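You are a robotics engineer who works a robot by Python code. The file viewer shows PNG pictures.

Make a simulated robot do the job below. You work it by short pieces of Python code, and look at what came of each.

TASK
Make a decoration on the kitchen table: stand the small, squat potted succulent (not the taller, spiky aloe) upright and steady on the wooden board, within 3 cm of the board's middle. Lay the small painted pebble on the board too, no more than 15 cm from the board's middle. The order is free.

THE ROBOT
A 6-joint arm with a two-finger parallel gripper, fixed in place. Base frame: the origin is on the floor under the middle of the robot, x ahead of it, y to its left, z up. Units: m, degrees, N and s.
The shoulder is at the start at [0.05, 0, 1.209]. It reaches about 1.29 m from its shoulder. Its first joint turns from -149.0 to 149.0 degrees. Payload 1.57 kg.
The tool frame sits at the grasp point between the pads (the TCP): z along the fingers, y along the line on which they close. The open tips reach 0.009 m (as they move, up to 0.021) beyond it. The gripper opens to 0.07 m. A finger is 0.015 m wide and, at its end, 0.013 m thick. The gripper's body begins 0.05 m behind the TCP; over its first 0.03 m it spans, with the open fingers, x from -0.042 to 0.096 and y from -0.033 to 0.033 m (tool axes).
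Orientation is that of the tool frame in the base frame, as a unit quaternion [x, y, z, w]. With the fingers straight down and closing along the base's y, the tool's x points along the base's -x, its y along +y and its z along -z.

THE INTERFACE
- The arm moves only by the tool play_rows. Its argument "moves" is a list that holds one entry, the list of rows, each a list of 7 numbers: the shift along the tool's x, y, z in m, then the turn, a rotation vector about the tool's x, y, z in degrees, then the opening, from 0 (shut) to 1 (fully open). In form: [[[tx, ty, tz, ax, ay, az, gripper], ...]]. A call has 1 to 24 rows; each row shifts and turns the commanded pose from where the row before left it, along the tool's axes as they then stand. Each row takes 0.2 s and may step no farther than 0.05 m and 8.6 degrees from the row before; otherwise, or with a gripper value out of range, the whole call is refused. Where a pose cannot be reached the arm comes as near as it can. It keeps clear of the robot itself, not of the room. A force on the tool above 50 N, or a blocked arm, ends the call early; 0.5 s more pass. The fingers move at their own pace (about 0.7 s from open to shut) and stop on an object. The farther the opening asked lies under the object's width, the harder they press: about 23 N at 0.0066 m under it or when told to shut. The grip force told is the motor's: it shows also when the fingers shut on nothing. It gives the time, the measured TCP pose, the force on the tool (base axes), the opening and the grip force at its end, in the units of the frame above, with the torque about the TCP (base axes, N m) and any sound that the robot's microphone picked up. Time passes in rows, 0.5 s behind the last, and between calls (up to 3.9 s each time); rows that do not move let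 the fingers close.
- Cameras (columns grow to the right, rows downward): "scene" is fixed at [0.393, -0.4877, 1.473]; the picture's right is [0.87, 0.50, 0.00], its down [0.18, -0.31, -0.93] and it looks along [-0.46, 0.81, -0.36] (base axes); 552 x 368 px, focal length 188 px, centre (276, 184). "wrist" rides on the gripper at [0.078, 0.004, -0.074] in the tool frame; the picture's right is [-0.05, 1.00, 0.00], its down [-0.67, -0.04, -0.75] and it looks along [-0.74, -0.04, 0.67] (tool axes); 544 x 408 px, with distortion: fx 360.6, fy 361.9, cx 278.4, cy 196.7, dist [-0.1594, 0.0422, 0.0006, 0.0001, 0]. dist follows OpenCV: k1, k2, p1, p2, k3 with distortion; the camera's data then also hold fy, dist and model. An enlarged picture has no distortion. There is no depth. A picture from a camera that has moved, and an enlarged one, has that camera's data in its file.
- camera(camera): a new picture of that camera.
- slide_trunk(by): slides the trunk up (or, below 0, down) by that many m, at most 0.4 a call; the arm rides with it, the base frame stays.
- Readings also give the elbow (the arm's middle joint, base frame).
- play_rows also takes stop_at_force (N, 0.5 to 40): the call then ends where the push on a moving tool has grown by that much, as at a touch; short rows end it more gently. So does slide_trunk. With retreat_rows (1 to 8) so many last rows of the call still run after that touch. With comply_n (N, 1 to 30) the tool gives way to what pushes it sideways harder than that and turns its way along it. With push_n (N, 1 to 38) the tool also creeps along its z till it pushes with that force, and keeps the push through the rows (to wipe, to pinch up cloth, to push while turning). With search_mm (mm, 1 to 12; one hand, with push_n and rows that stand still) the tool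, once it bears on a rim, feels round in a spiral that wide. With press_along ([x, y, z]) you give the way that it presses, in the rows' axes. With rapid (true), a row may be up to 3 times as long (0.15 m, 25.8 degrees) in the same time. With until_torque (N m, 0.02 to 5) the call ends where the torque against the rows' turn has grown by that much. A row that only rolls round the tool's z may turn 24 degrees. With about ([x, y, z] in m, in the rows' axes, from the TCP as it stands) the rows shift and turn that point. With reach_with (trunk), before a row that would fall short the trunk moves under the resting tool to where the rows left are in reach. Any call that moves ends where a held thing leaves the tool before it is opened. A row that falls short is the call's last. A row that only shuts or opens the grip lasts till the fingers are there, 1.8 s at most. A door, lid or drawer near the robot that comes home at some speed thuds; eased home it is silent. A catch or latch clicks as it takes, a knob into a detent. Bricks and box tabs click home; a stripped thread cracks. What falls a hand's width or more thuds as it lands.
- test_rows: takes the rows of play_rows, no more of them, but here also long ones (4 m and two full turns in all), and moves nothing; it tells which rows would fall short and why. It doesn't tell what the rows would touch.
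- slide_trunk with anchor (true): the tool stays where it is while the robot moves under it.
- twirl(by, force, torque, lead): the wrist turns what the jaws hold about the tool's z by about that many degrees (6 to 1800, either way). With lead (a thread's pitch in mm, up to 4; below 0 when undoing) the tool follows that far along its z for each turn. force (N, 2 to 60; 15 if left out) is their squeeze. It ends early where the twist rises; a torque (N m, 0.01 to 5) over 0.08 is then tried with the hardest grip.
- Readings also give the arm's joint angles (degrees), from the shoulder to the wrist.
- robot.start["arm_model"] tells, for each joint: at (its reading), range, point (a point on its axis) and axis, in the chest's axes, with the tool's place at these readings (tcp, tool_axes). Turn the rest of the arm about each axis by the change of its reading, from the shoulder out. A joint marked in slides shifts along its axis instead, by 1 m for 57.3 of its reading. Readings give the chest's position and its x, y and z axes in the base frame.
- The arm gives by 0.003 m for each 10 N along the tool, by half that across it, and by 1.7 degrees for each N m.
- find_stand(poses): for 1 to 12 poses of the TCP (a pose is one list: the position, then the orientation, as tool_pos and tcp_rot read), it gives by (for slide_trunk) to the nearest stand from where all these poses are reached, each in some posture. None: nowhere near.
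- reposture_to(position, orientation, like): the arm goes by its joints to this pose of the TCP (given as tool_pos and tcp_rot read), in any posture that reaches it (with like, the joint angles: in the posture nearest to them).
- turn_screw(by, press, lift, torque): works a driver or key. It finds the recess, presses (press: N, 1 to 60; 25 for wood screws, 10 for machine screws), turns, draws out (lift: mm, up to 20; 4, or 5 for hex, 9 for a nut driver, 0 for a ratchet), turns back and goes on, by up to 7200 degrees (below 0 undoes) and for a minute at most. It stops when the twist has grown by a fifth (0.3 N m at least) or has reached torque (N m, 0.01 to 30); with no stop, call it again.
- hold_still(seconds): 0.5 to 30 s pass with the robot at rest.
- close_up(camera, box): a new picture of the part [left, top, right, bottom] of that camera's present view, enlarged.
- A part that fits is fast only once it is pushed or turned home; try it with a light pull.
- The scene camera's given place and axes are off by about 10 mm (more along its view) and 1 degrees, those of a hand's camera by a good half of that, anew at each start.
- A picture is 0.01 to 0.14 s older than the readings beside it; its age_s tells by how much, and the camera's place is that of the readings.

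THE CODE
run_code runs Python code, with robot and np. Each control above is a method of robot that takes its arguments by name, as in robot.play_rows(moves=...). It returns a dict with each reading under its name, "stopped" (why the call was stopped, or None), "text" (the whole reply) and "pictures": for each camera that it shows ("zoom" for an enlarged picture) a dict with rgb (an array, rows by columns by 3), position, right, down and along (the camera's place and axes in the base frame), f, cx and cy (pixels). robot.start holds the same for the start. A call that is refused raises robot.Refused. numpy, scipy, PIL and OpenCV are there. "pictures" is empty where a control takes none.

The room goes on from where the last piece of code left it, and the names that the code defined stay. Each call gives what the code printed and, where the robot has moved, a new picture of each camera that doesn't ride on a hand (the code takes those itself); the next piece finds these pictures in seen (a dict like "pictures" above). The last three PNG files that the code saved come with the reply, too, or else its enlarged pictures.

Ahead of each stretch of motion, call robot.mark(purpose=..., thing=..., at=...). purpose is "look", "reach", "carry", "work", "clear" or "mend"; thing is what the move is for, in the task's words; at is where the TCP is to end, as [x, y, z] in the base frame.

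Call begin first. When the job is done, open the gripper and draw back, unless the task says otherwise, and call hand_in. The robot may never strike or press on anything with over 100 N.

Request:
begin()

```text
The code runs in /workdir/runs/start0.
time_s: 0.0
tool_pos: [0.0983, 0.575, 1.0222]
tcp_rot: [0.0, 1.0, 0.0, 0.0]
contact_force: [-0.4, 0.1, 0.4]
moment: [-0.04, 0.01, -0.01]
grip_width: 0.0695
gripper_force: 0.1
joint angles: [-85.2, 0.0, 2.8, 2.8, 0.0, -90.0, 85.2]
elbow: [0.0896, 0.4766, 1.2089]
trunk travel left (down, up): [-0.704, 0.266]
chest position: [-0.0013, 0.0, 1.21]
chest axes: [[1.0, 0.0, 0.0002], [0.0, 1.0, -0.0001], [-0.0002, 0.0001, 1.0]]
at 0 s; pictures: scene
```

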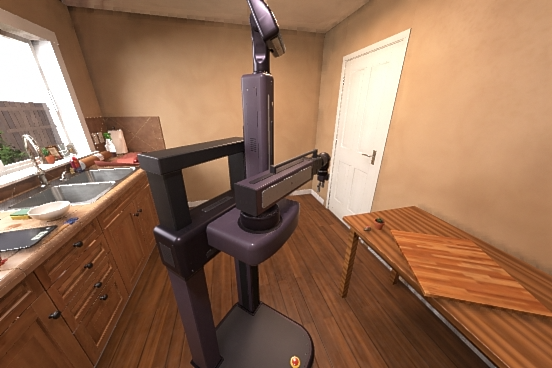

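```python
print(robot.start['text'])
print(robot.start['arm_model'])
from PIL import Image
def sv(p,name,scale=1):
    im=Image.fromarray(p['rgb'])
    if scale!=1: im=im.resize((im.width*scale,im.height*scale),Image.LANCZOS)
    im.save(name)
r=robot.close_up(camera='scene',box=[330,180,552,368]); z1=r['pictures']['zoom']; sv(z1,'a.png'); print(r['text'])
r=robot.close_up(camera='scene',box=[0,110,170,300]); z2=r['pictures']['zoom']; sv(z2,'b.png')
r=robot.camera(camera='wrist'); w0=r['pictures']['wrist']; sv(w0,'c.png'); print({k:v for k,v in w0.items() if k!='rgb'})
print({k:v for k,v in z1.items() if k!='rgb'})
```

```text
time_s: 0.0
tool_pos: [0.0983, 0.575, 1.0222]
tcp_rot: [0.0, 1.0, 0.0, 0.0]
contact_force: [-0.4, 0.1, 0.4]
moment: [-0.04, 0.01, -0.01]
grip_width: 0.0695
gripper_force: 0.1
joint angles: [-85.2, 0.0, 2.8, 2.8, 0.0, -90.0, 85.2]
elbow: [0.0896, 0.4766, 1.2089]
trunk travel left (down, up): [-0.704, 0.266]
chest position: [-0.0013, 0.0, 1.21]
chest axes: [[1.0, 0.0, 0.0002], [0.0, 1.0, -0.0001], [-0.0002, 0.0001, 1.0]]
{'at': [-85.22, 0.01, 2.76, 2.76, -0.02, -89.99, 85.22], 'range': [[-147.0, 147.0], [0.0, 0.0], [0.0, 18.0], [0.0, 18.0], [-164.0, 164.0], [-115.0, 115.0], [-172.0, 172.0]], 'point': [[0.0502, -0.0001, -0.1099], [0.0503, -0.0001, 0.0001], [0.0843, 0.4067, 0.0002], [0.09, 0.4746, 0.0002], [0.09, 0.4746, 0.0002], [0.0983, 0.5743, 0.0002], [0.0983, 0.5743, -0.0648]], 'axis': [[-0.0002, 0.0001, -1.0], [0.0, 0.0, 0.0], [0.0833, 0.9965, 0.0001], [0.0833, 0.9965, 0.0001], [0.0833, 0.9965, 0.0001], [0.9965, -0.0833, 0.0002], [0.0002, 0.0002, -1.0]], 'slides': [False, False, True, True, False, False, False], 'tcp': [0.0983, 0.5743, -0.1859], 'tool_axes': [[-1.0, 0.0001, -0.0002], [0.0001, 1.0, 0.0002], [0.0002, 0.0002, -1.0]]}
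1.96 times; it has an f, cx and cy of its own
{'position': array([0.0202, 0.5795, 1.0951]), 'right': array([5.370e-02, 9.986e-01, 6.000e-04]), 'down': array([ 0.6655, -0.0362,  0.7455]), 'along': array([ 0.7445, -0.0397, -0.6665]), 'f': 360.6, 'cx': 278.4, 'cy': 196.7, 'fy': 361.9, 'dist': array([-1.594e-01,  4.220e-02,  6.000e-04,  1.000e-04,  0.000e+00]), 'model': 'radial', 'age_s': 0.046}
{'position': array([ 0.393 , -0.4877,  1.473 ]), 'right': array([0.8681, 0.4964, 0.    ]), 'down': array([ 0.1768, -0.3091, -0.9344]), 'along': array([-0.4639,  0.8112, -0.3561]), 'f': 367.0, 'cx': 11.7, 'cy': 7.8, 'age_s': 0.022}
at 0 s; pictures: a.png, b.png, c.png
```

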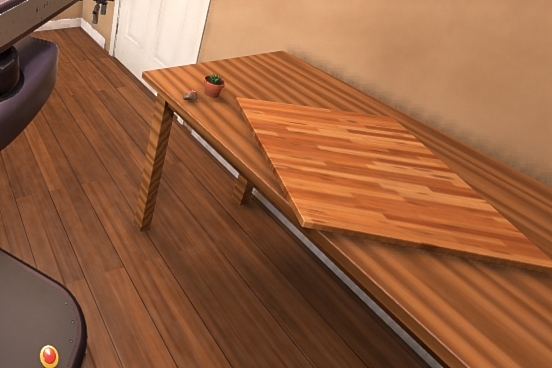

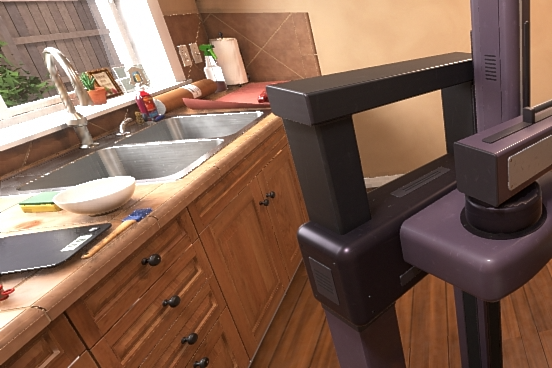

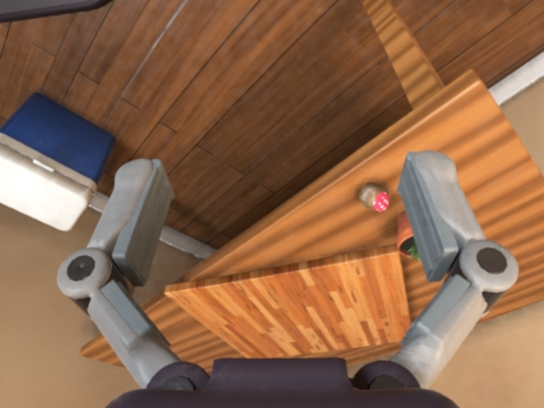

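```python
r=robot.close_up(camera='scene',box=[345,200,405,240]); z3=r['pictures']['zoom']; sv(z3,'a.png',2); print(r['text']);print({k:v for k,v in z3.items() if k!='rgb'})
r=robot.close_up(camera='wrist',box=[340,170,460,260]); z4=r['pictures']['zoom']; sv(z4,'b.png',2);print({k:v for k,v in z4.items() if k!='rgb'})
r=robot.close_up(camera='scene',box=[20,130,95,180]); z5=r['pictures']['zoom']; sv(z5,'c.png',2)
```

```text
9.20 times; it has an f, cx and cy of its own
{'position': array([ 0.393 , -0.4877,  1.473 ]), 'right': array([0.8681, 0.4964, 0.    ]), 'down': array([ 0.1768, -0.3091, -0.9344]), 'along': array([-0.4639,  0.8112, -0.3561]), 'f': 1724.9, 'cx': -634.8, 'cy': -147.2, 'age_s': 0.022}
{'position': array([0.0202, 0.5795, 1.0951]), 'right': array([5.370e-02, 9.986e-01, 6.000e-04]), 'down': array([ 0.6655, -0.0362,  0.7455]), 'along': array([ 0.7445, -0.0397, -0.6665]), 'f': 1529.0, 'cx': -262.6, 'cy': 123.7, 'age_s': 0.046}
at 0 s; pictures: a.png, b.png, c.png
```

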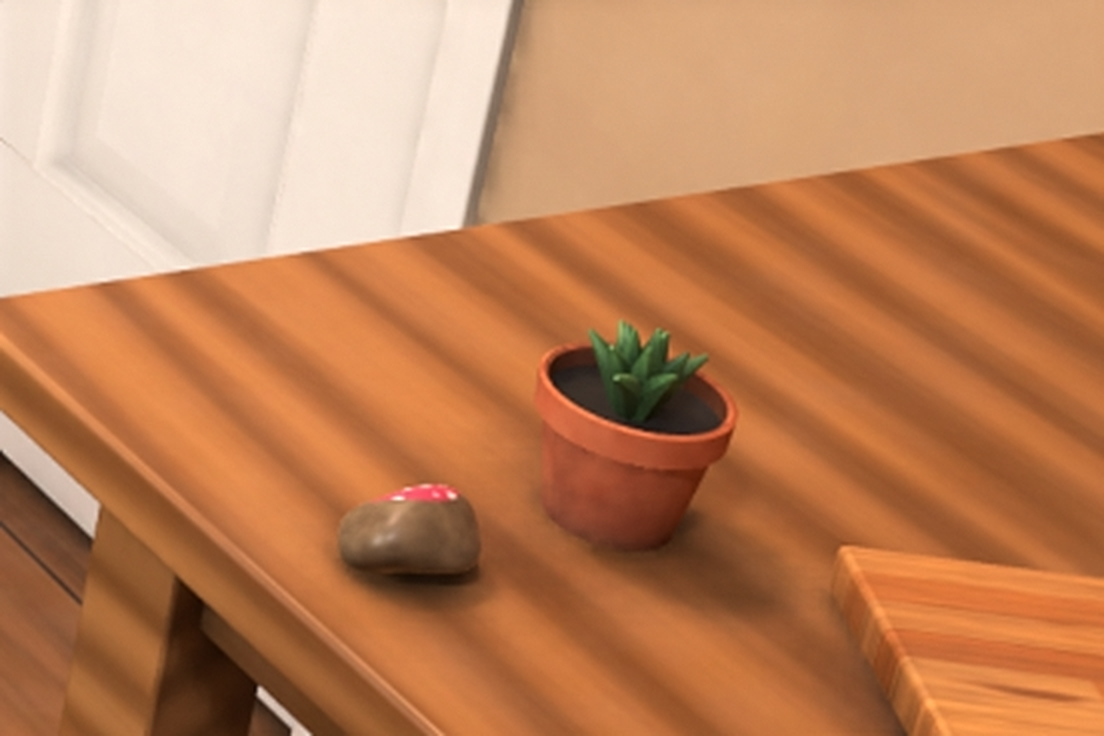

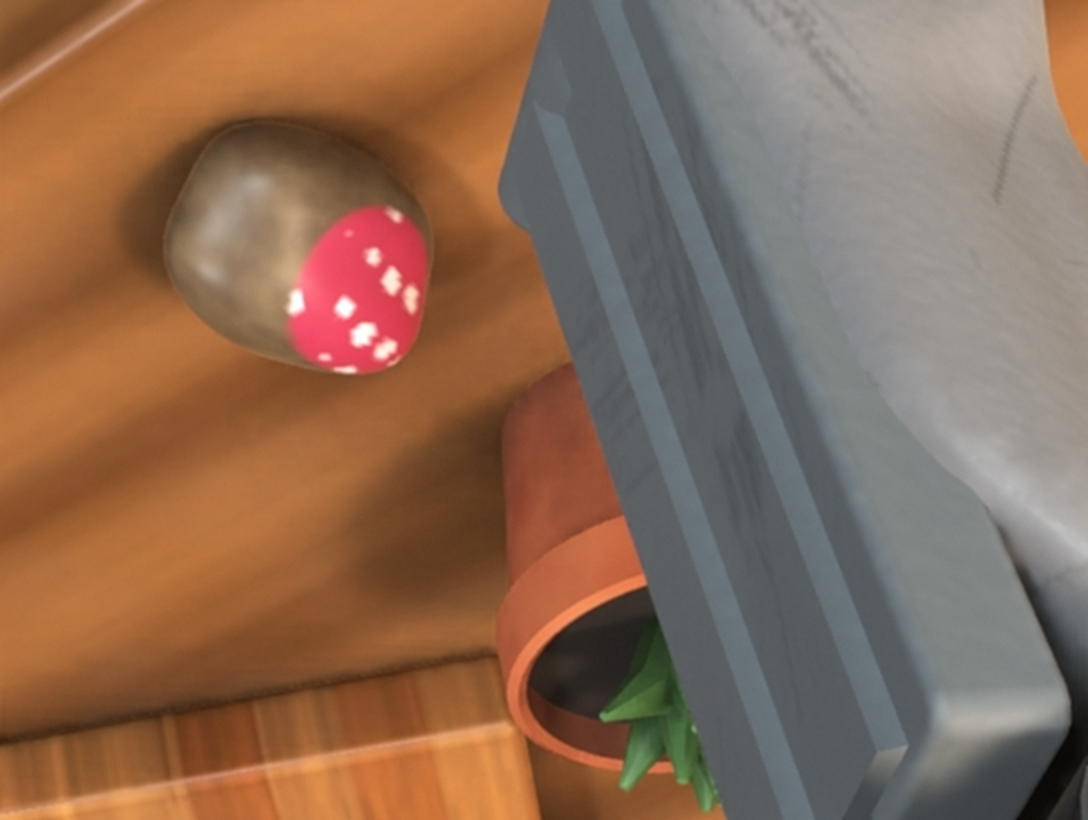

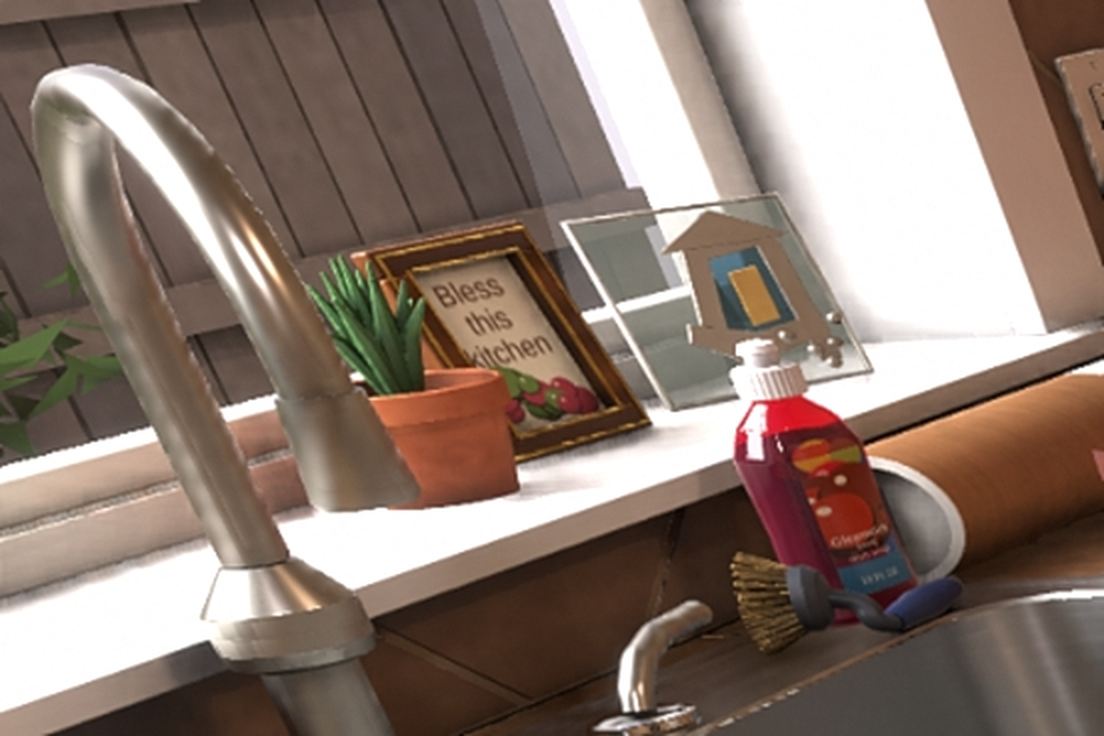

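```python
def cu(cam,box,name=None,s=2):
    p=robot.close_up(camera=cam,box=box)['pictures']['zoom']
    if name: sv(p,name,s)
    return p
zw=cu('wrist',[140,130,480,385],'a.png')
zs=cu('scene',[380,210,552,325],'b.png')
zs2=cu('scene',[330,195,450,275],'c.png')
for p in (zw,zs,zs2): print(p['f'],p['cx'],p['cy'],p['rgb'].shape)
```

```text
530.4 217.9 104.9 (410, 544, 3)
600.0 -331.2 -83.2 (368, 552, 3)
862.5 -248.4 -50.6 (368, 552, 3)
at 0 s; pictures: a.png, b.png, c.png
```

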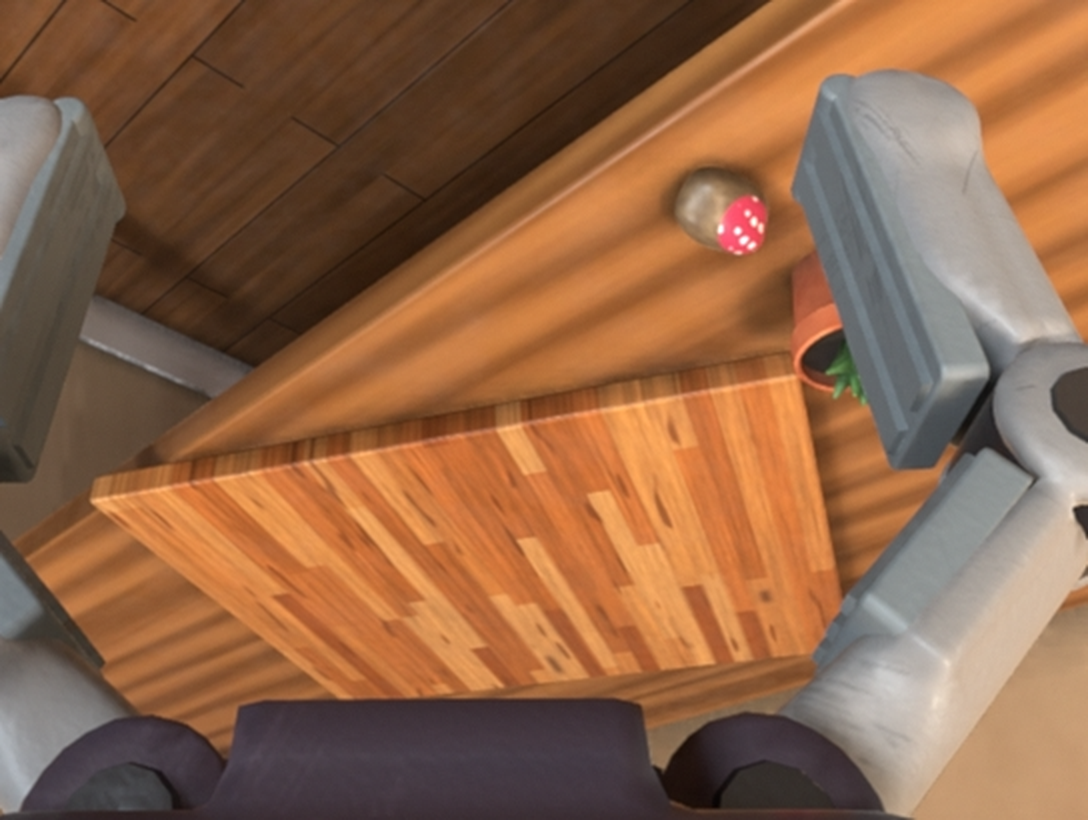

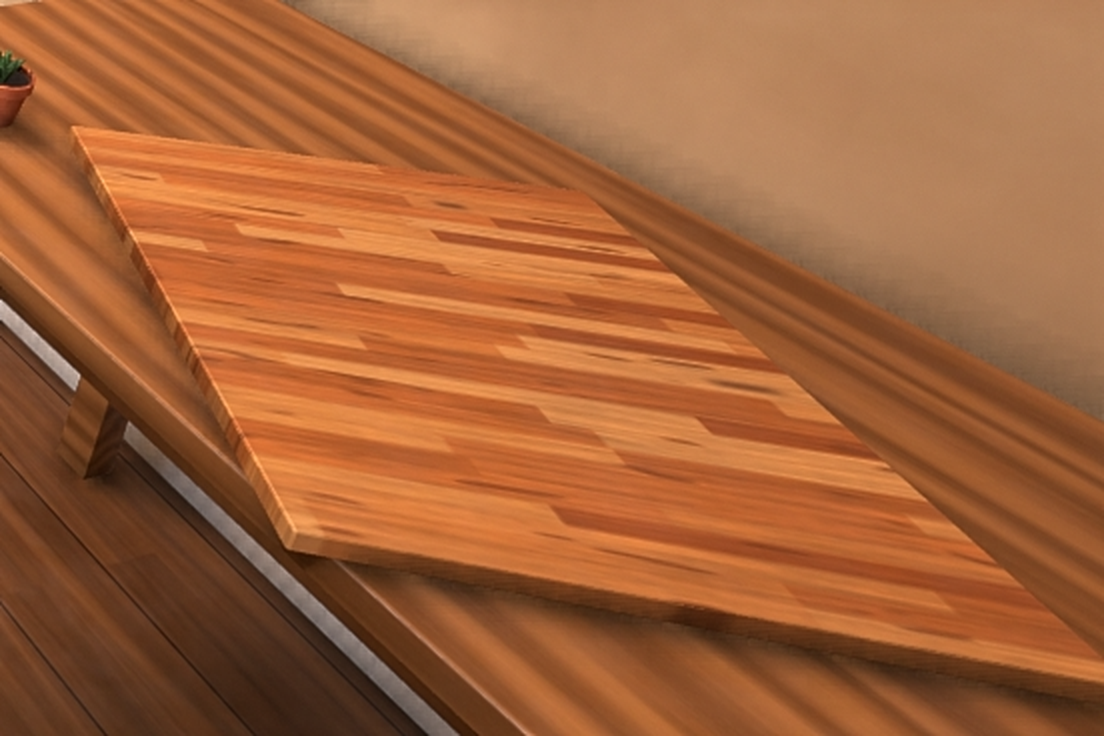

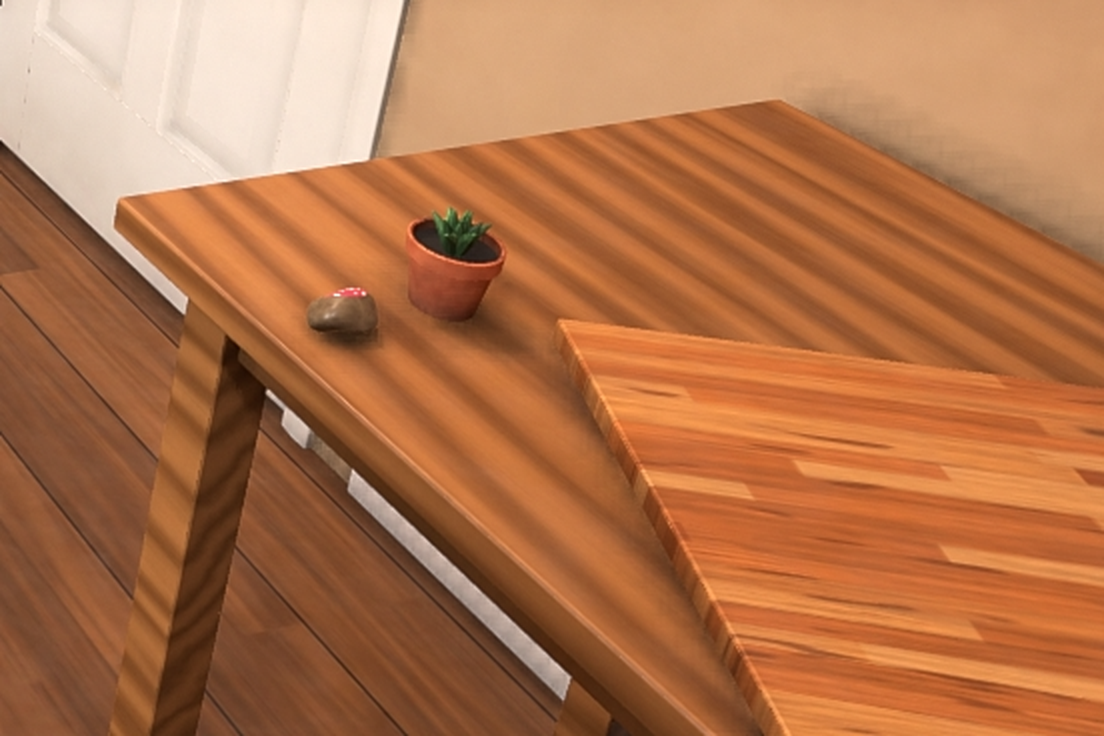

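```python
import cv2
np.set_printoptions(precision=4,suppress=True)
def ray(p,u,v,s=2):
    u=u/s; v=v/s
    if 'dist' in p and p.get('dist') is not None and np.any(p['dist']):
        K=np.array([[p['f'],0,p['cx']],[0,p['fy'],p['cy']],[0,0,1]])
        x,y=cv2.undistortPoints(np.array([[[u,v]]],float),K,np.array(p['dist'],float))[0,0]
    else:
        x=(u-p['cx'])/p['f']; y=(v-p['cy'])/p.get('fy',p['f'])
    d=x*p['right']+y*p['down']+p['along']
    return np.array(p['position']),d/np.linalg.norm(d)
def tri(*rs):
    A=np.zeros((3,3));b=np.zeros(3)
    for o,d in rs:
        M=np.eye(3)-np.outer(d,d);A+=M;b+=M@o
    X=np.linalg.solve(A,b)
    return X,[round(float(np.linalg.norm(np.cross(X-o,d))),4) for o,d in rs]
def onz(r,z):
    o,d=r; return o+d*(z-o[2])/d[2]
def proj(p,X,s=2):
    q=np.array(X)-p['position']; z=q@p['along']
    return np.array([p['cx']+p['f']*(q@p['right'])/z,p['cy']+p['f']*(q@p['down'])/z]).T*s
print('A',tri(ray(zw,797,373),ray(zs,76,127)))
print('B',tri(ray(zw,93,500),ray(zs,297,533)))
print('knot',tri(ray(zw,766,596),ray(zs,449,205)))
print('knot2',tri(ray(zw,554,664),ray(zs,738,386)))
print('lightcorner',tri(ray(zw,610,490),ray(zs,337,284)))
print('red',tri(ray(z4,358,292),ray(z3,422,493)))
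print('peb',tri(ray(z4,298,245),ray(z3,410,532)))
print('tablecorner',tri(ray(w0,478,79,1),ray(zs2,121,199)))
for z in (0.76,0.77,0.78,0.79):
    print(z,[onz(ray(zs,*uv),z) for uv in [(76,127),(297,533),(586,189),(1104,655),(1104,684)]],[onz(ray(zw,*uv),z) for uv in [(797,373),(93,500),(335,697),(810,653),(460,695),(842,600)]])
```

```text
A (array([0.5275, 0.753 , 0.774 ]), [0.0022, 0.0022])
B (array([0.6551, 0.318 , 0.7696]), [0.0024, 0.0024])
knot (array([0.8206, 0.7844, 0.7775]), [0.0027, 0.0027])
knot2 (array([0.957 , 0.6282, 0.776 ]), [0.0052, 0.0052])
lightcorner (array([0.732 , 0.6676, 0.7359]), [0.0005, 0.0005])
red (array([0.3937, 0.701 , 0.7815]), [0.0038, 0.0038])
peb (array([0.3929, 0.6929, 0.7707]), [0.0028, 0.0028])
tablecorner (array([0.2224, 0.7882, 0.7605]), [0.0055, 0.0055])
0.76 [array([0.5314, 0.7821, 0.76  ]), array([0.6568, 0.326 , 0.76  ]), array([0.9468, 0.905 , 0.76  ]), array([1.0625, 0.4649, 0.76  ]), array([1.0507, 0.4386, 0.76  ])] [array([0.5458, 0.7586, 0.76  ]), array([0.6786, 0.3099, 0.76  ]), array([1.1005, 0.4232, 0.76  ]), array([1.0038, 0.8604, 0.76  ]), array([1.1013, 0.545 , 0.76  ]), array([0.8834, 0.861 , 0.76  ])]
0.77 [array([0.5295, 0.7643, 0.77  ]), array([0.6531, 0.3146, 0.77  ]), array([0.9391, 0.8854, 0.77  ]), array([1.0531, 0.4516, 0.77  ]), array([1.0414, 0.4256, 0.77  ])] [array([0.5301, 0.7532, 0.77  ]), array([0.659 , 0.3179, 0.77  ]), array([1.0683, 0.4278, 0.77  ]), array([0.9745, 0.852 , 0.77  ]), array([1.069 , 0.5461, 0.77  ]), array([0.8576, 0.8526, 0.77  ])]
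0.78 [array([0.5276, 0.7465, 0.78  ]), array([0.6494, 0.3032, 0.78  ]), array([0.9313, 0.8659, 0.78  ]), array([1.0437, 0.4382, 0.78  ]), array([1.0322, 0.4126, 0.78  ])] [array([0.5144, 0.7479, 0.78  ]), array([0.6393, 0.326 , 0.78  ]), array([1.036 , 0.4325, 0.78  ]), array([0.9451, 0.8436, 0.78  ]), array([1.0368, 0.5471, 0.78  ]), array([0.8318, 0.8442, 0.78  ])]
0.79 [array([0.5256, 0.7287, 0.79  ]), array([0.6457, 0.2918, 0.79  ]), array([0.9235, 0.8464, 0.79  ]), array([1.0343, 0.4248, 0.79  ]), array([1.023 , 0.3996, 0.79  ])] [array([0.4987, 0.7425, 0.79  ]), array([0.6197, 0.334 , 0.79  ]), array([1.0038, 0.4372, 0.79  ]), array([0.9157, 0.8353, 0.79  ]), array([1.0045, 0.5481, 0.79  ]), array([0.8061, 0.8358, 0.79  ])]
at 0 s; pictures: none, as the robot has not moved
```

```python
for dz in (0.02,0.05,0.1,0.25):
    print(dz,robot.test_rows(moves=[[[0,0,dz,0,0,0,1]]])['text'])
print(robot.test_rows(moves=[[[-0.03,0.015,0.02,0,0,0,1]]*10])['text'])
print(robot.find_stand(poses=[[0.39,0.69,0.77,0,1,0,0],[0.8,0.6,0.82,0,1,0,0]])['text'])
print(robot.find_stand(poses=[[0.39,0.69,0.77,0,1,0,0],[0.8,0.6,0.9,0,1,0,0]])['text'])
zp=cu('scene',[368,213,392,233],'a.png')
zq=cu('scene',[358,220,378,236],'b.png')
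zg=cu('scene',[295,145,350,200],'c.png')
for p in (zp,zq,zg): print(p['f'],p['cx'],p['cy'],p['rgb'].shape)
```

```text
0.02 would fall short: row 1 (row 1: the arm can't take that pose from this posture; short by 0.02 m and 0.0 degrees; no clear posture reaches the last pose from here; with reach_with the robot looks for a place from which the rows are in reach)
0.05 would fall short: row 1 (row 1: the arm can't take that pose from this posture; short by 0.049 m and 0.0 degrees; the last pose is in reach with the trunk moved by -0.05 m; with reach_with the robot looks for a place from which the rows are in reach)
0.1 would fall short: row 1 (row 1: the arm can't take that pose from this posture; short by 0.099 m and 0.0 degrees; the last pose is in reach with the trunk moved by -0.1 m; with reach_with the robot looks for a place from which the rows are in reach)
0.25 would fall short: row 1 (row 1: the arm can't take that pose from this posture; short by 0.249 m and 0.0 degrees; the last pose is in reach with the trunk moved by -0.25 m; with reach_with the robot looks for a place from which the rows are in reach)
would fall short: row 1, 2, 3, 4, 5, 6, 7, 8, 9, 10 (row 1: the arm can't take that pose from this posture; short by 0.037 m and 0.0 degrees; the last pose is in reach with the trunk moved by -0.2 m; with reach_with the robot looks for a place from which the rows are in reach)
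by: None
by: None
2999.8 -1388.0 -440.0 (368, 552, 3)
2999.8 -1196.0 -520.0 (368, 552, 3)
1254.5 -35.1 260.9 (368, 552, 3)
at 0 s; pictures: scene, a.png, b.png, c.png
```

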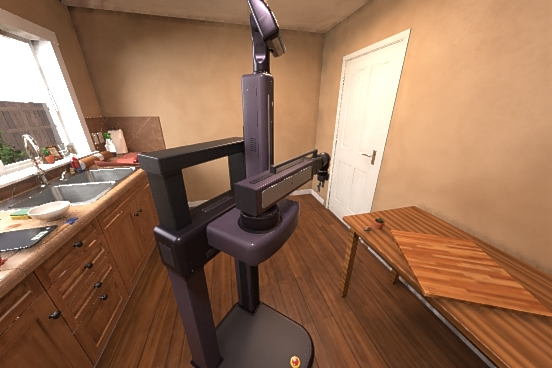

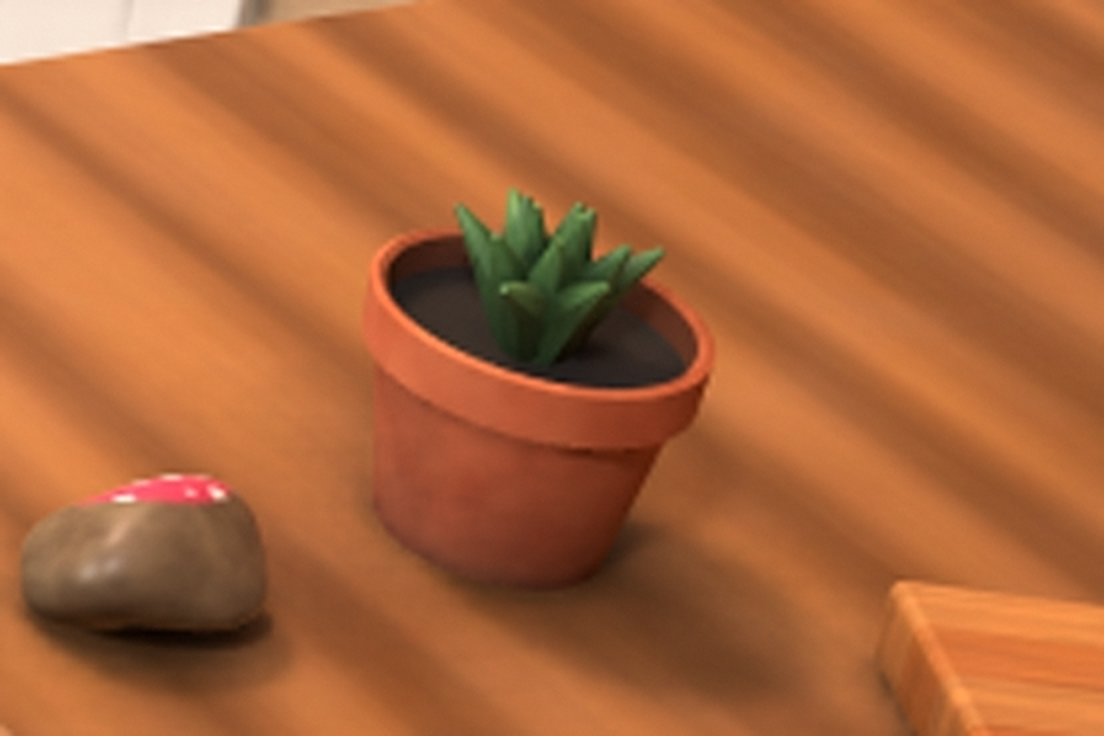

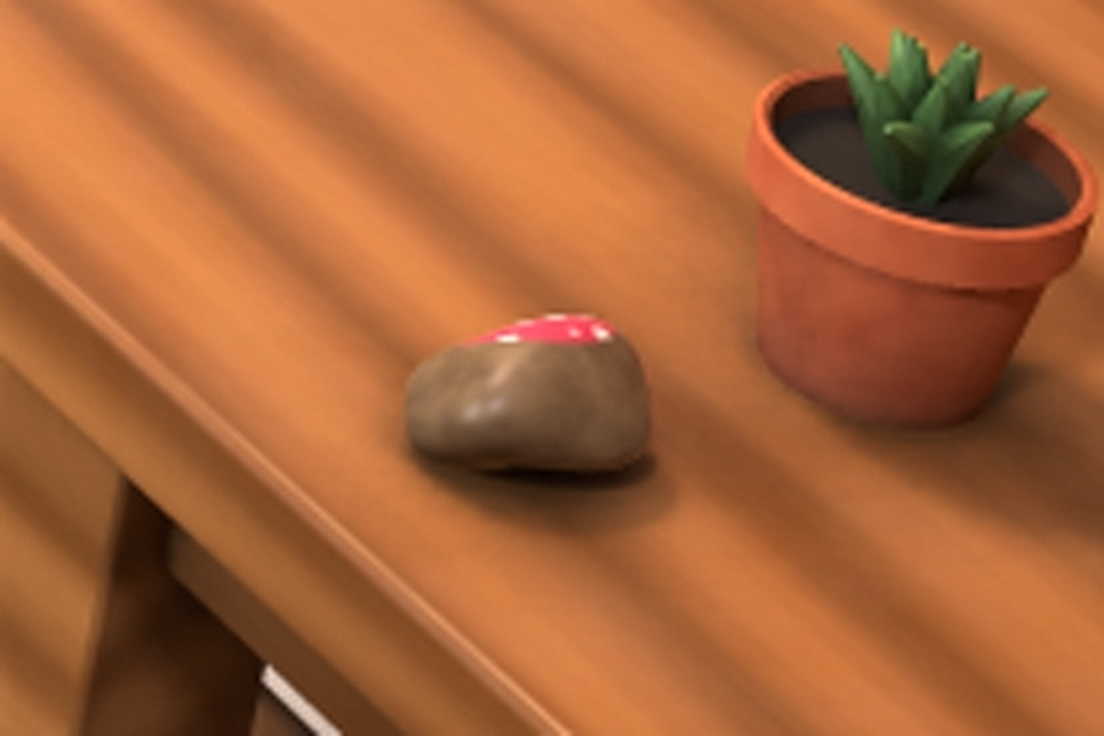

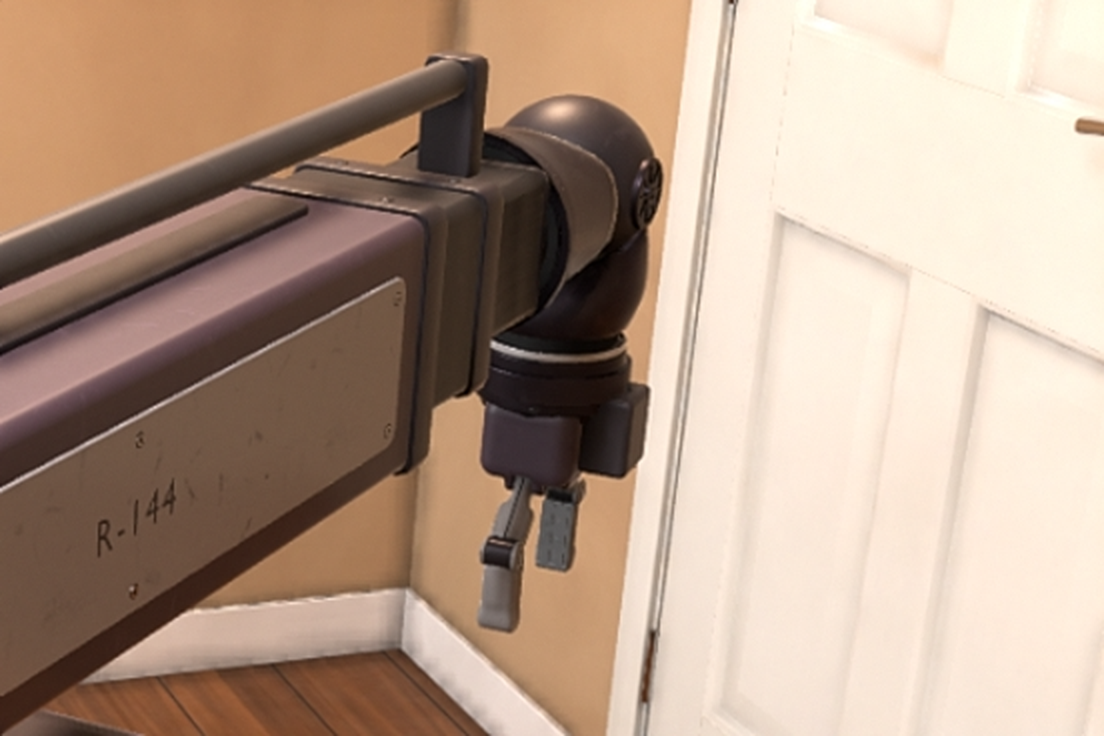

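```python
from scipy.optimize import least_squares
from scipy.spatial.transform import Rotation as Rot
def circ(P):
    P=np.array(P)[:,:2]
    s=least_squares(lambda c:np.linalg.norm(P-c[:2],axis=1)-c[2],[*P.mean(0),0.03])
    return s.x,np.abs(s.fun).max()
rim_s=[(370,275),(380,250),(415,231),(455,228),(650,278),(690,307),(714,350),(706,380),(660,400),(600,402),(520,388),(440,352),(390,312)]
bot_s=[(378,510),(410,552),(470,579),(530,587),(580,581),(605,556)]
rim_w=[(646,574),(590,597),(540,634),(507,690),(520,730),(570,760),(620,770),(672,772)]
for z in (0.795,0.80,0.805,0.81,0.815):
    print(z,circ([onz(ray(zp,*uv),z) for uv in rim_s]),circ([onz(ray(z4,*uv),z) for uv in rim_w]))
for z in (0.745,0.75,0.755,0.76):
    print(z,circ([onz(ray(zp,*uv),z) for uv in bot_s]))
print(proj(zg,[0.0983,0.575-0.041,1.0222-0.009]),proj(zg,[0.0983,0.575+0.041,1.0222-0.009]))
zf=cu('wrist',[0,0,544,408],'a.png')
print(zf['f'],zf['cx'],zf['cy'])
for sy in (-1,1):
  for sx in (-1,1):
    print(proj(zf,[0.0983+sx*0.0075,0.575+sy*0.0348,1.0222-0.009]))
```

```text
0.795 (array([0.4571, 0.7937, 0.0328]), np.float64(0.0014426002663063403)) (array([0.4769, 0.7698, 0.0336]), np.float64(0.00021766145311717666))
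0.8 (array([0.4567, 0.7842, 0.0326]), np.float64(0.0014319616215456056)) (array([0.4693, 0.7667, 0.033 ]), np.float64(0.00021403497101208507))
0.805 (array([0.4562, 0.7748, 0.0323]), np.float64(0.001421322976453688)) (array([0.4616, 0.7635, 0.0325]), np.float64(0.00021040848889385816))
0.81 (array([0.4557, 0.7653, 0.0321]), np.float64(0.0014106843315455017)) (array([0.454 , 0.7603, 0.0319]), np.float64(0.00020678200680975672))
0.815 (array([0.4553, 0.7559, 0.0318]), np.float64(0.001400045686593604)) (array([0.4464, 0.7571, 0.0313]), np.float64(0.00020315552472856616))
0.745 (array([0.4561, 0.7878, 0.0214]), np.float64(0.0006556798816112))
0.75 (array([0.4556, 0.7791, 0.0212]), np.float64(0.0006511765853882065))
0.755 (array([0.4552, 0.7703, 0.0211]), np.float64(0.0006466732891776163))
0.76 (array([0.4548, 0.7615, 0.0209]), np.float64(0.0006421699931527282))
[488.2411 658.9462] [542.5842 598.1348]
313.8 279.2 197.4
[353.4329 321.7713]
[376.7445 380.8372]
[759.8079 304.9415]
[744.9189 367.0058]
at 0 s; pictures: a.png
```

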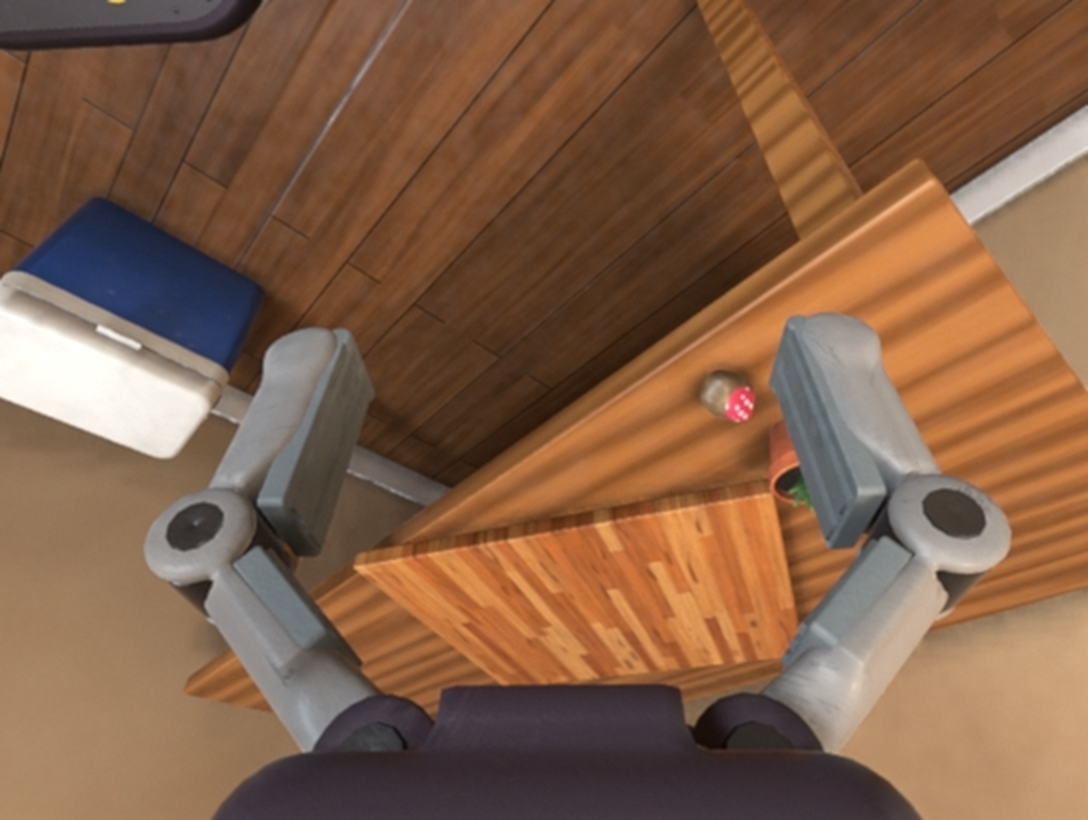

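```python
last=robot.start
def show(r):
    global last
    last=r; print(r['text'])
def yaw_of(q):
    R=Rot.from_quat(q).as_matrix(); return np.degrees(np.arctan2(-R[1,0],-R[0,0]))
def Rt(psi): return Rot.from_euler('z',psi,degrees=True).as_matrix()@np.diag([-1,1,-1.])
def hrows(xy,psi,g0,g1=None,n=None,vmax=0.04):
    p0=np.array(last['tool_pos'])[:2]; y0=yaw_of(last['tcp_rot'])
    if psi is None: psi=y0
    if g1 is None: g1=g0
    d=np.array(xy)-p0
    if n is None: n=int(np.clip(np.ceil(max(np.linalg.norm(d)/vmax,abs(psi-y0)/7)*1.5),2,24))
    t=np.linspace(0,1,n+1); s=3*t**2-2*t**3
    rows=[]
    for i in range(n):
        ds=s[i+1]-s[i]
        v=Rt(y0+(psi-y0)*s[i]).T@np.array([*(d*ds),0])
        rows.append([float(v[0]),float(v[1]),0.0,0.0,0.0,float(-(psi-y0)*ds),float(g0+(g1-g0)*s[i+1])])
    return rows
rows=hrows([0.455,0.762],-23,1)
t=robot.test_rows(moves=[rows]); print(t['text'])
if 'would fall short' not in t['text']:
    robot.mark(purpose='reach',thing='small potted succulent',at=[0.455,0.762,0.803])
    show(robot.play_rows(moves=[rows]))
    pose1=(last['tool_pos'],last['tcp_rot'])
    f1=cu('wrist',[0,0,544,408],'a.png')
```

```text
every row is in reach
time_s: 3.7
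tool_pos: [0.4558, 0.7631, 1.0232]
tcp_rot: [0.198, 0.98, -0.001, 0.0]
contact_force: [0.8, 0.6, 0.3]
moment: [0.0, 0.03, 0.01]
grip_width: 0.0695
gripper_force: 0.1
joint angles: [-62.0, 0.0, 11.0, 11.0, -0.1, -90.1, 84.8]
elbow: [0.4119, 0.675, 1.2096]
joints allow a turn about the tool's z of: [80.0, -250.0]
trunk travel left (down, up): [-0.704, 0.266]
chest position: [-0.0011, 0.0, 1.21]
chest axes: [[1.0, 0.0, 0.0001], [0.0, 1.0, -0.0001], [-0.0001, 0.0001, 1.0]]
at 4 s; pictures: scene, a.png
```

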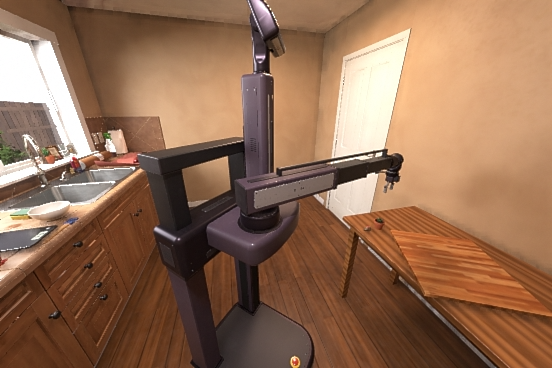

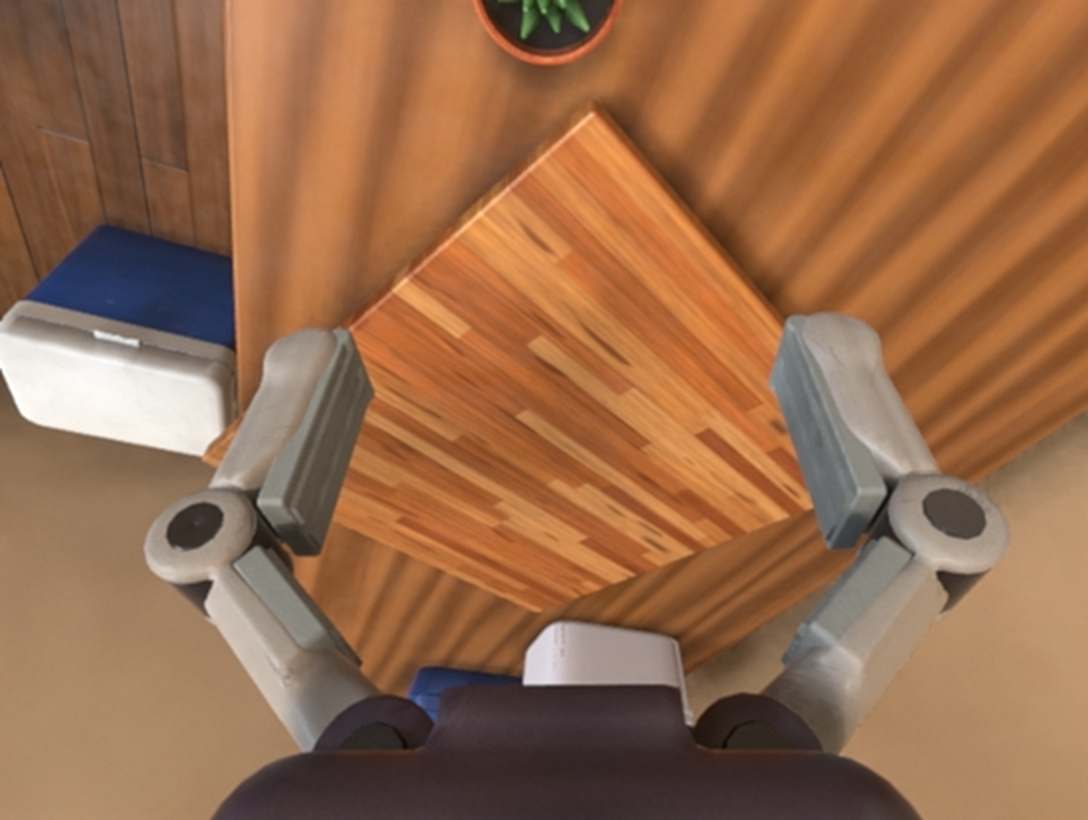

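```python
f1a=cu('wrist',[200,0,360,120]); f1b=cu('wrist',[170,150,430,345],'b.png'); f1c=cu('wrist',[60,190,160,265])
s1=cu('scene',[360,165,420,235])
print(tri(ray(zp,660,252),ray(z4,626,787)), onz(ray(zp,515,192),0.84))
show(robot.slide_trunk(by=-0.15))
pose2=(last['tool_pos'],last['tcp_rot'])
f2=cu('wrist',[0,0,544,408],'a.png')
s2=cu('scene',[350,190,415,235],'c.png')
```

```text
(array([0.4701, 0.7497, 0.8301]), [0.0073, 0.0073]) [0.4461 0.7567 0.84  ]
time_s: 5.9
tool_pos: [0.4552, 0.7617, 0.8722]
tcp_rot: [0.198, 0.98, -0.001, 0.0]
contact_force: [0.0, -0.8, 0.6]
moment: [-0.01, 0.04, 0.0]
grip_width: 0.0695
gripper_force: 0.0
joint angles: [-62.0, 0.0, 11.0, 11.0, -0.1, -90.1, 84.8]
elbow: [0.4113, 0.6752, 1.0594]
trunk travel left (down, up): [-0.554, 0.416]
chest position: [0.0003, -0.0003, 1.0589]
chest axes: [[1.0, 0.0, 0.0001], [0.0, 1.0, -0.0001], [-0.0001, 0.0001, 1.0]]
at 6 s; pictures: scene, b.png, a.png, c.png
```

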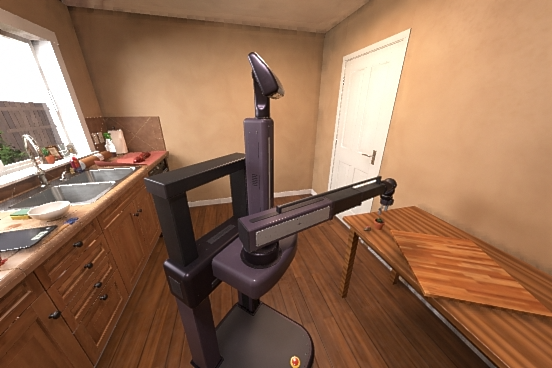

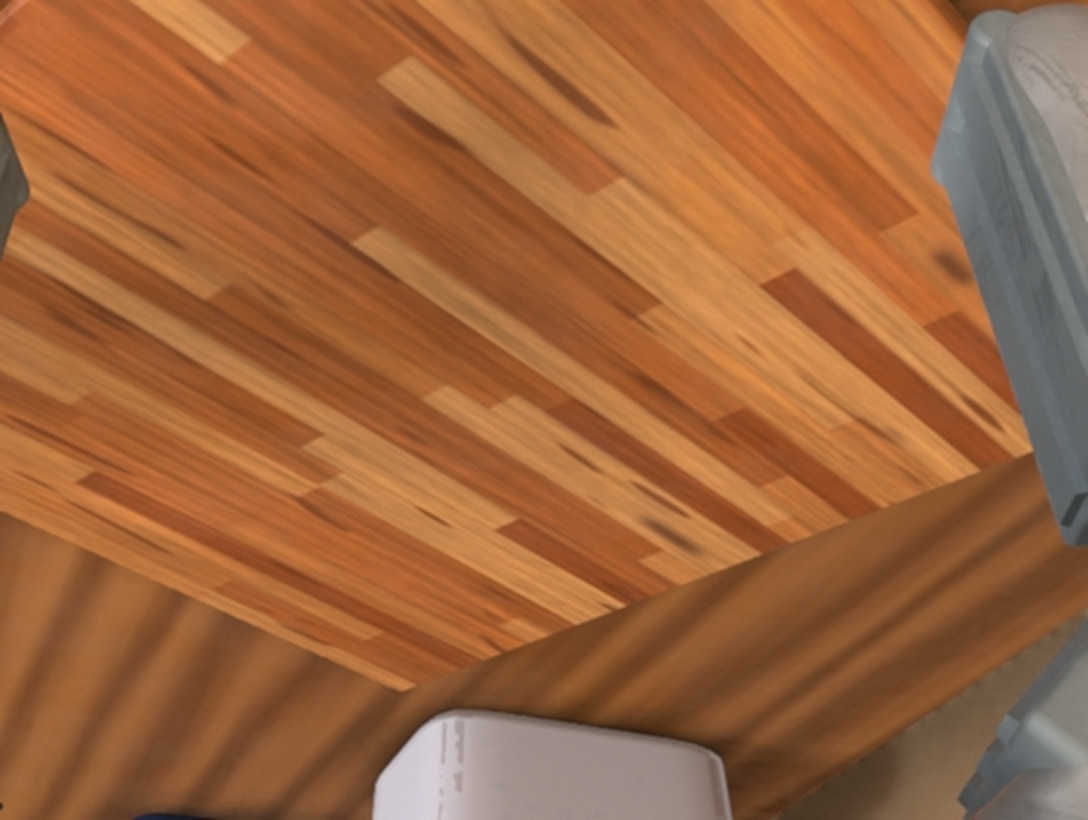

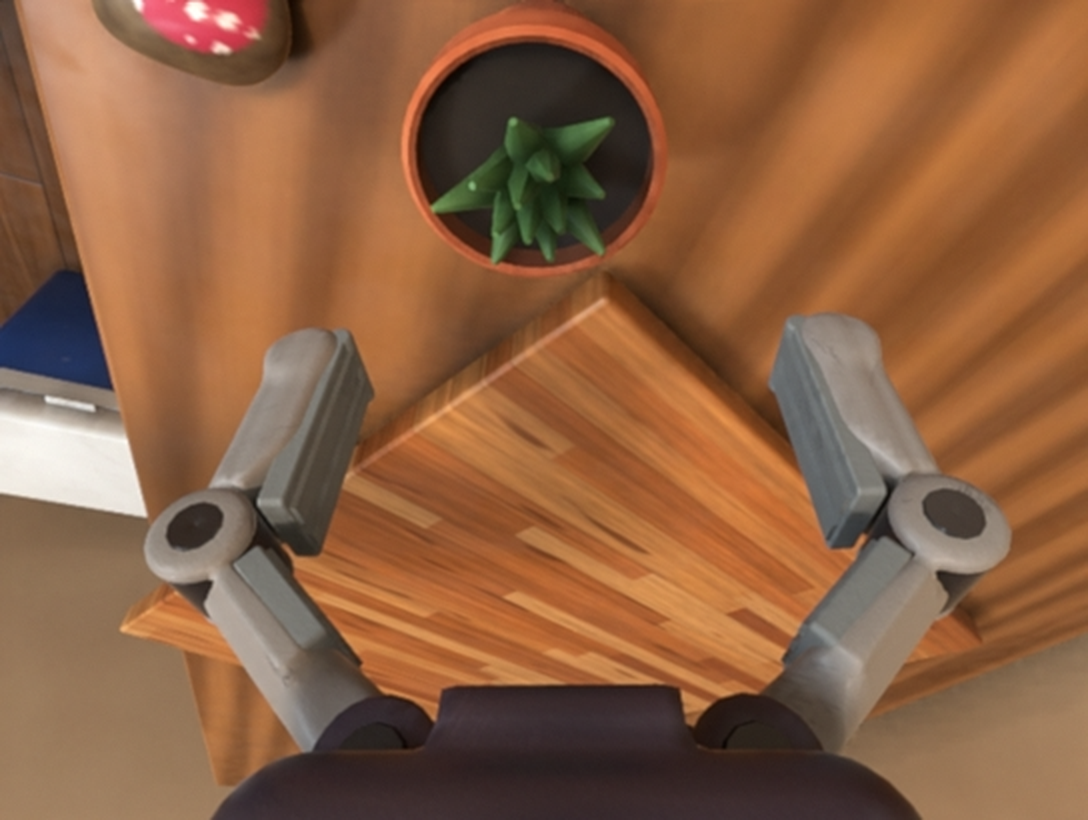

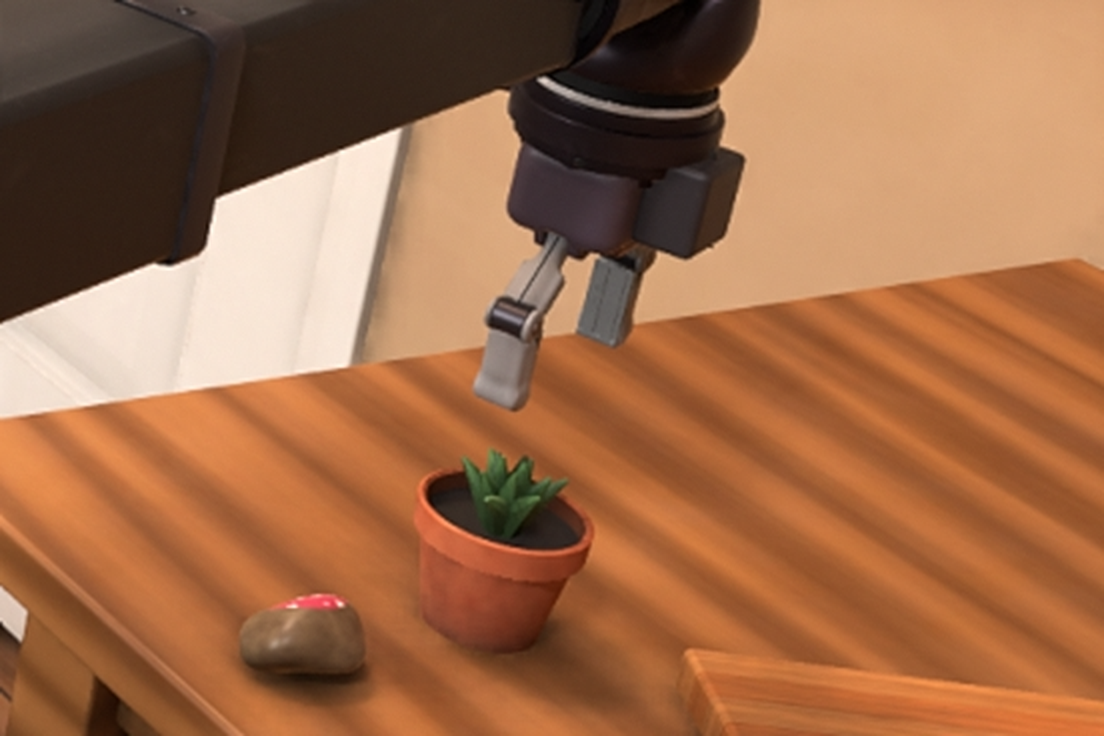

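```python
f2a=cu('wrist',[160,0,380,165],'a.png'); f2b=cu('wrist',[130,130,440,350],'b.png'); sv(f1a,'c.png',2)
for p in (f2a,f2b,f1a): print(p['f'],p['cx'],p['cy'],p['rgb'].shape)
```

```text
828.7 293.2 482.1 (410, 544, 3)
596.2 259.7 127.6 (410, 544, 3)
1130.2 266.6 650.9 (410, 544, 3)
at 6 s; pictures: a.png, b.png, c.png
```

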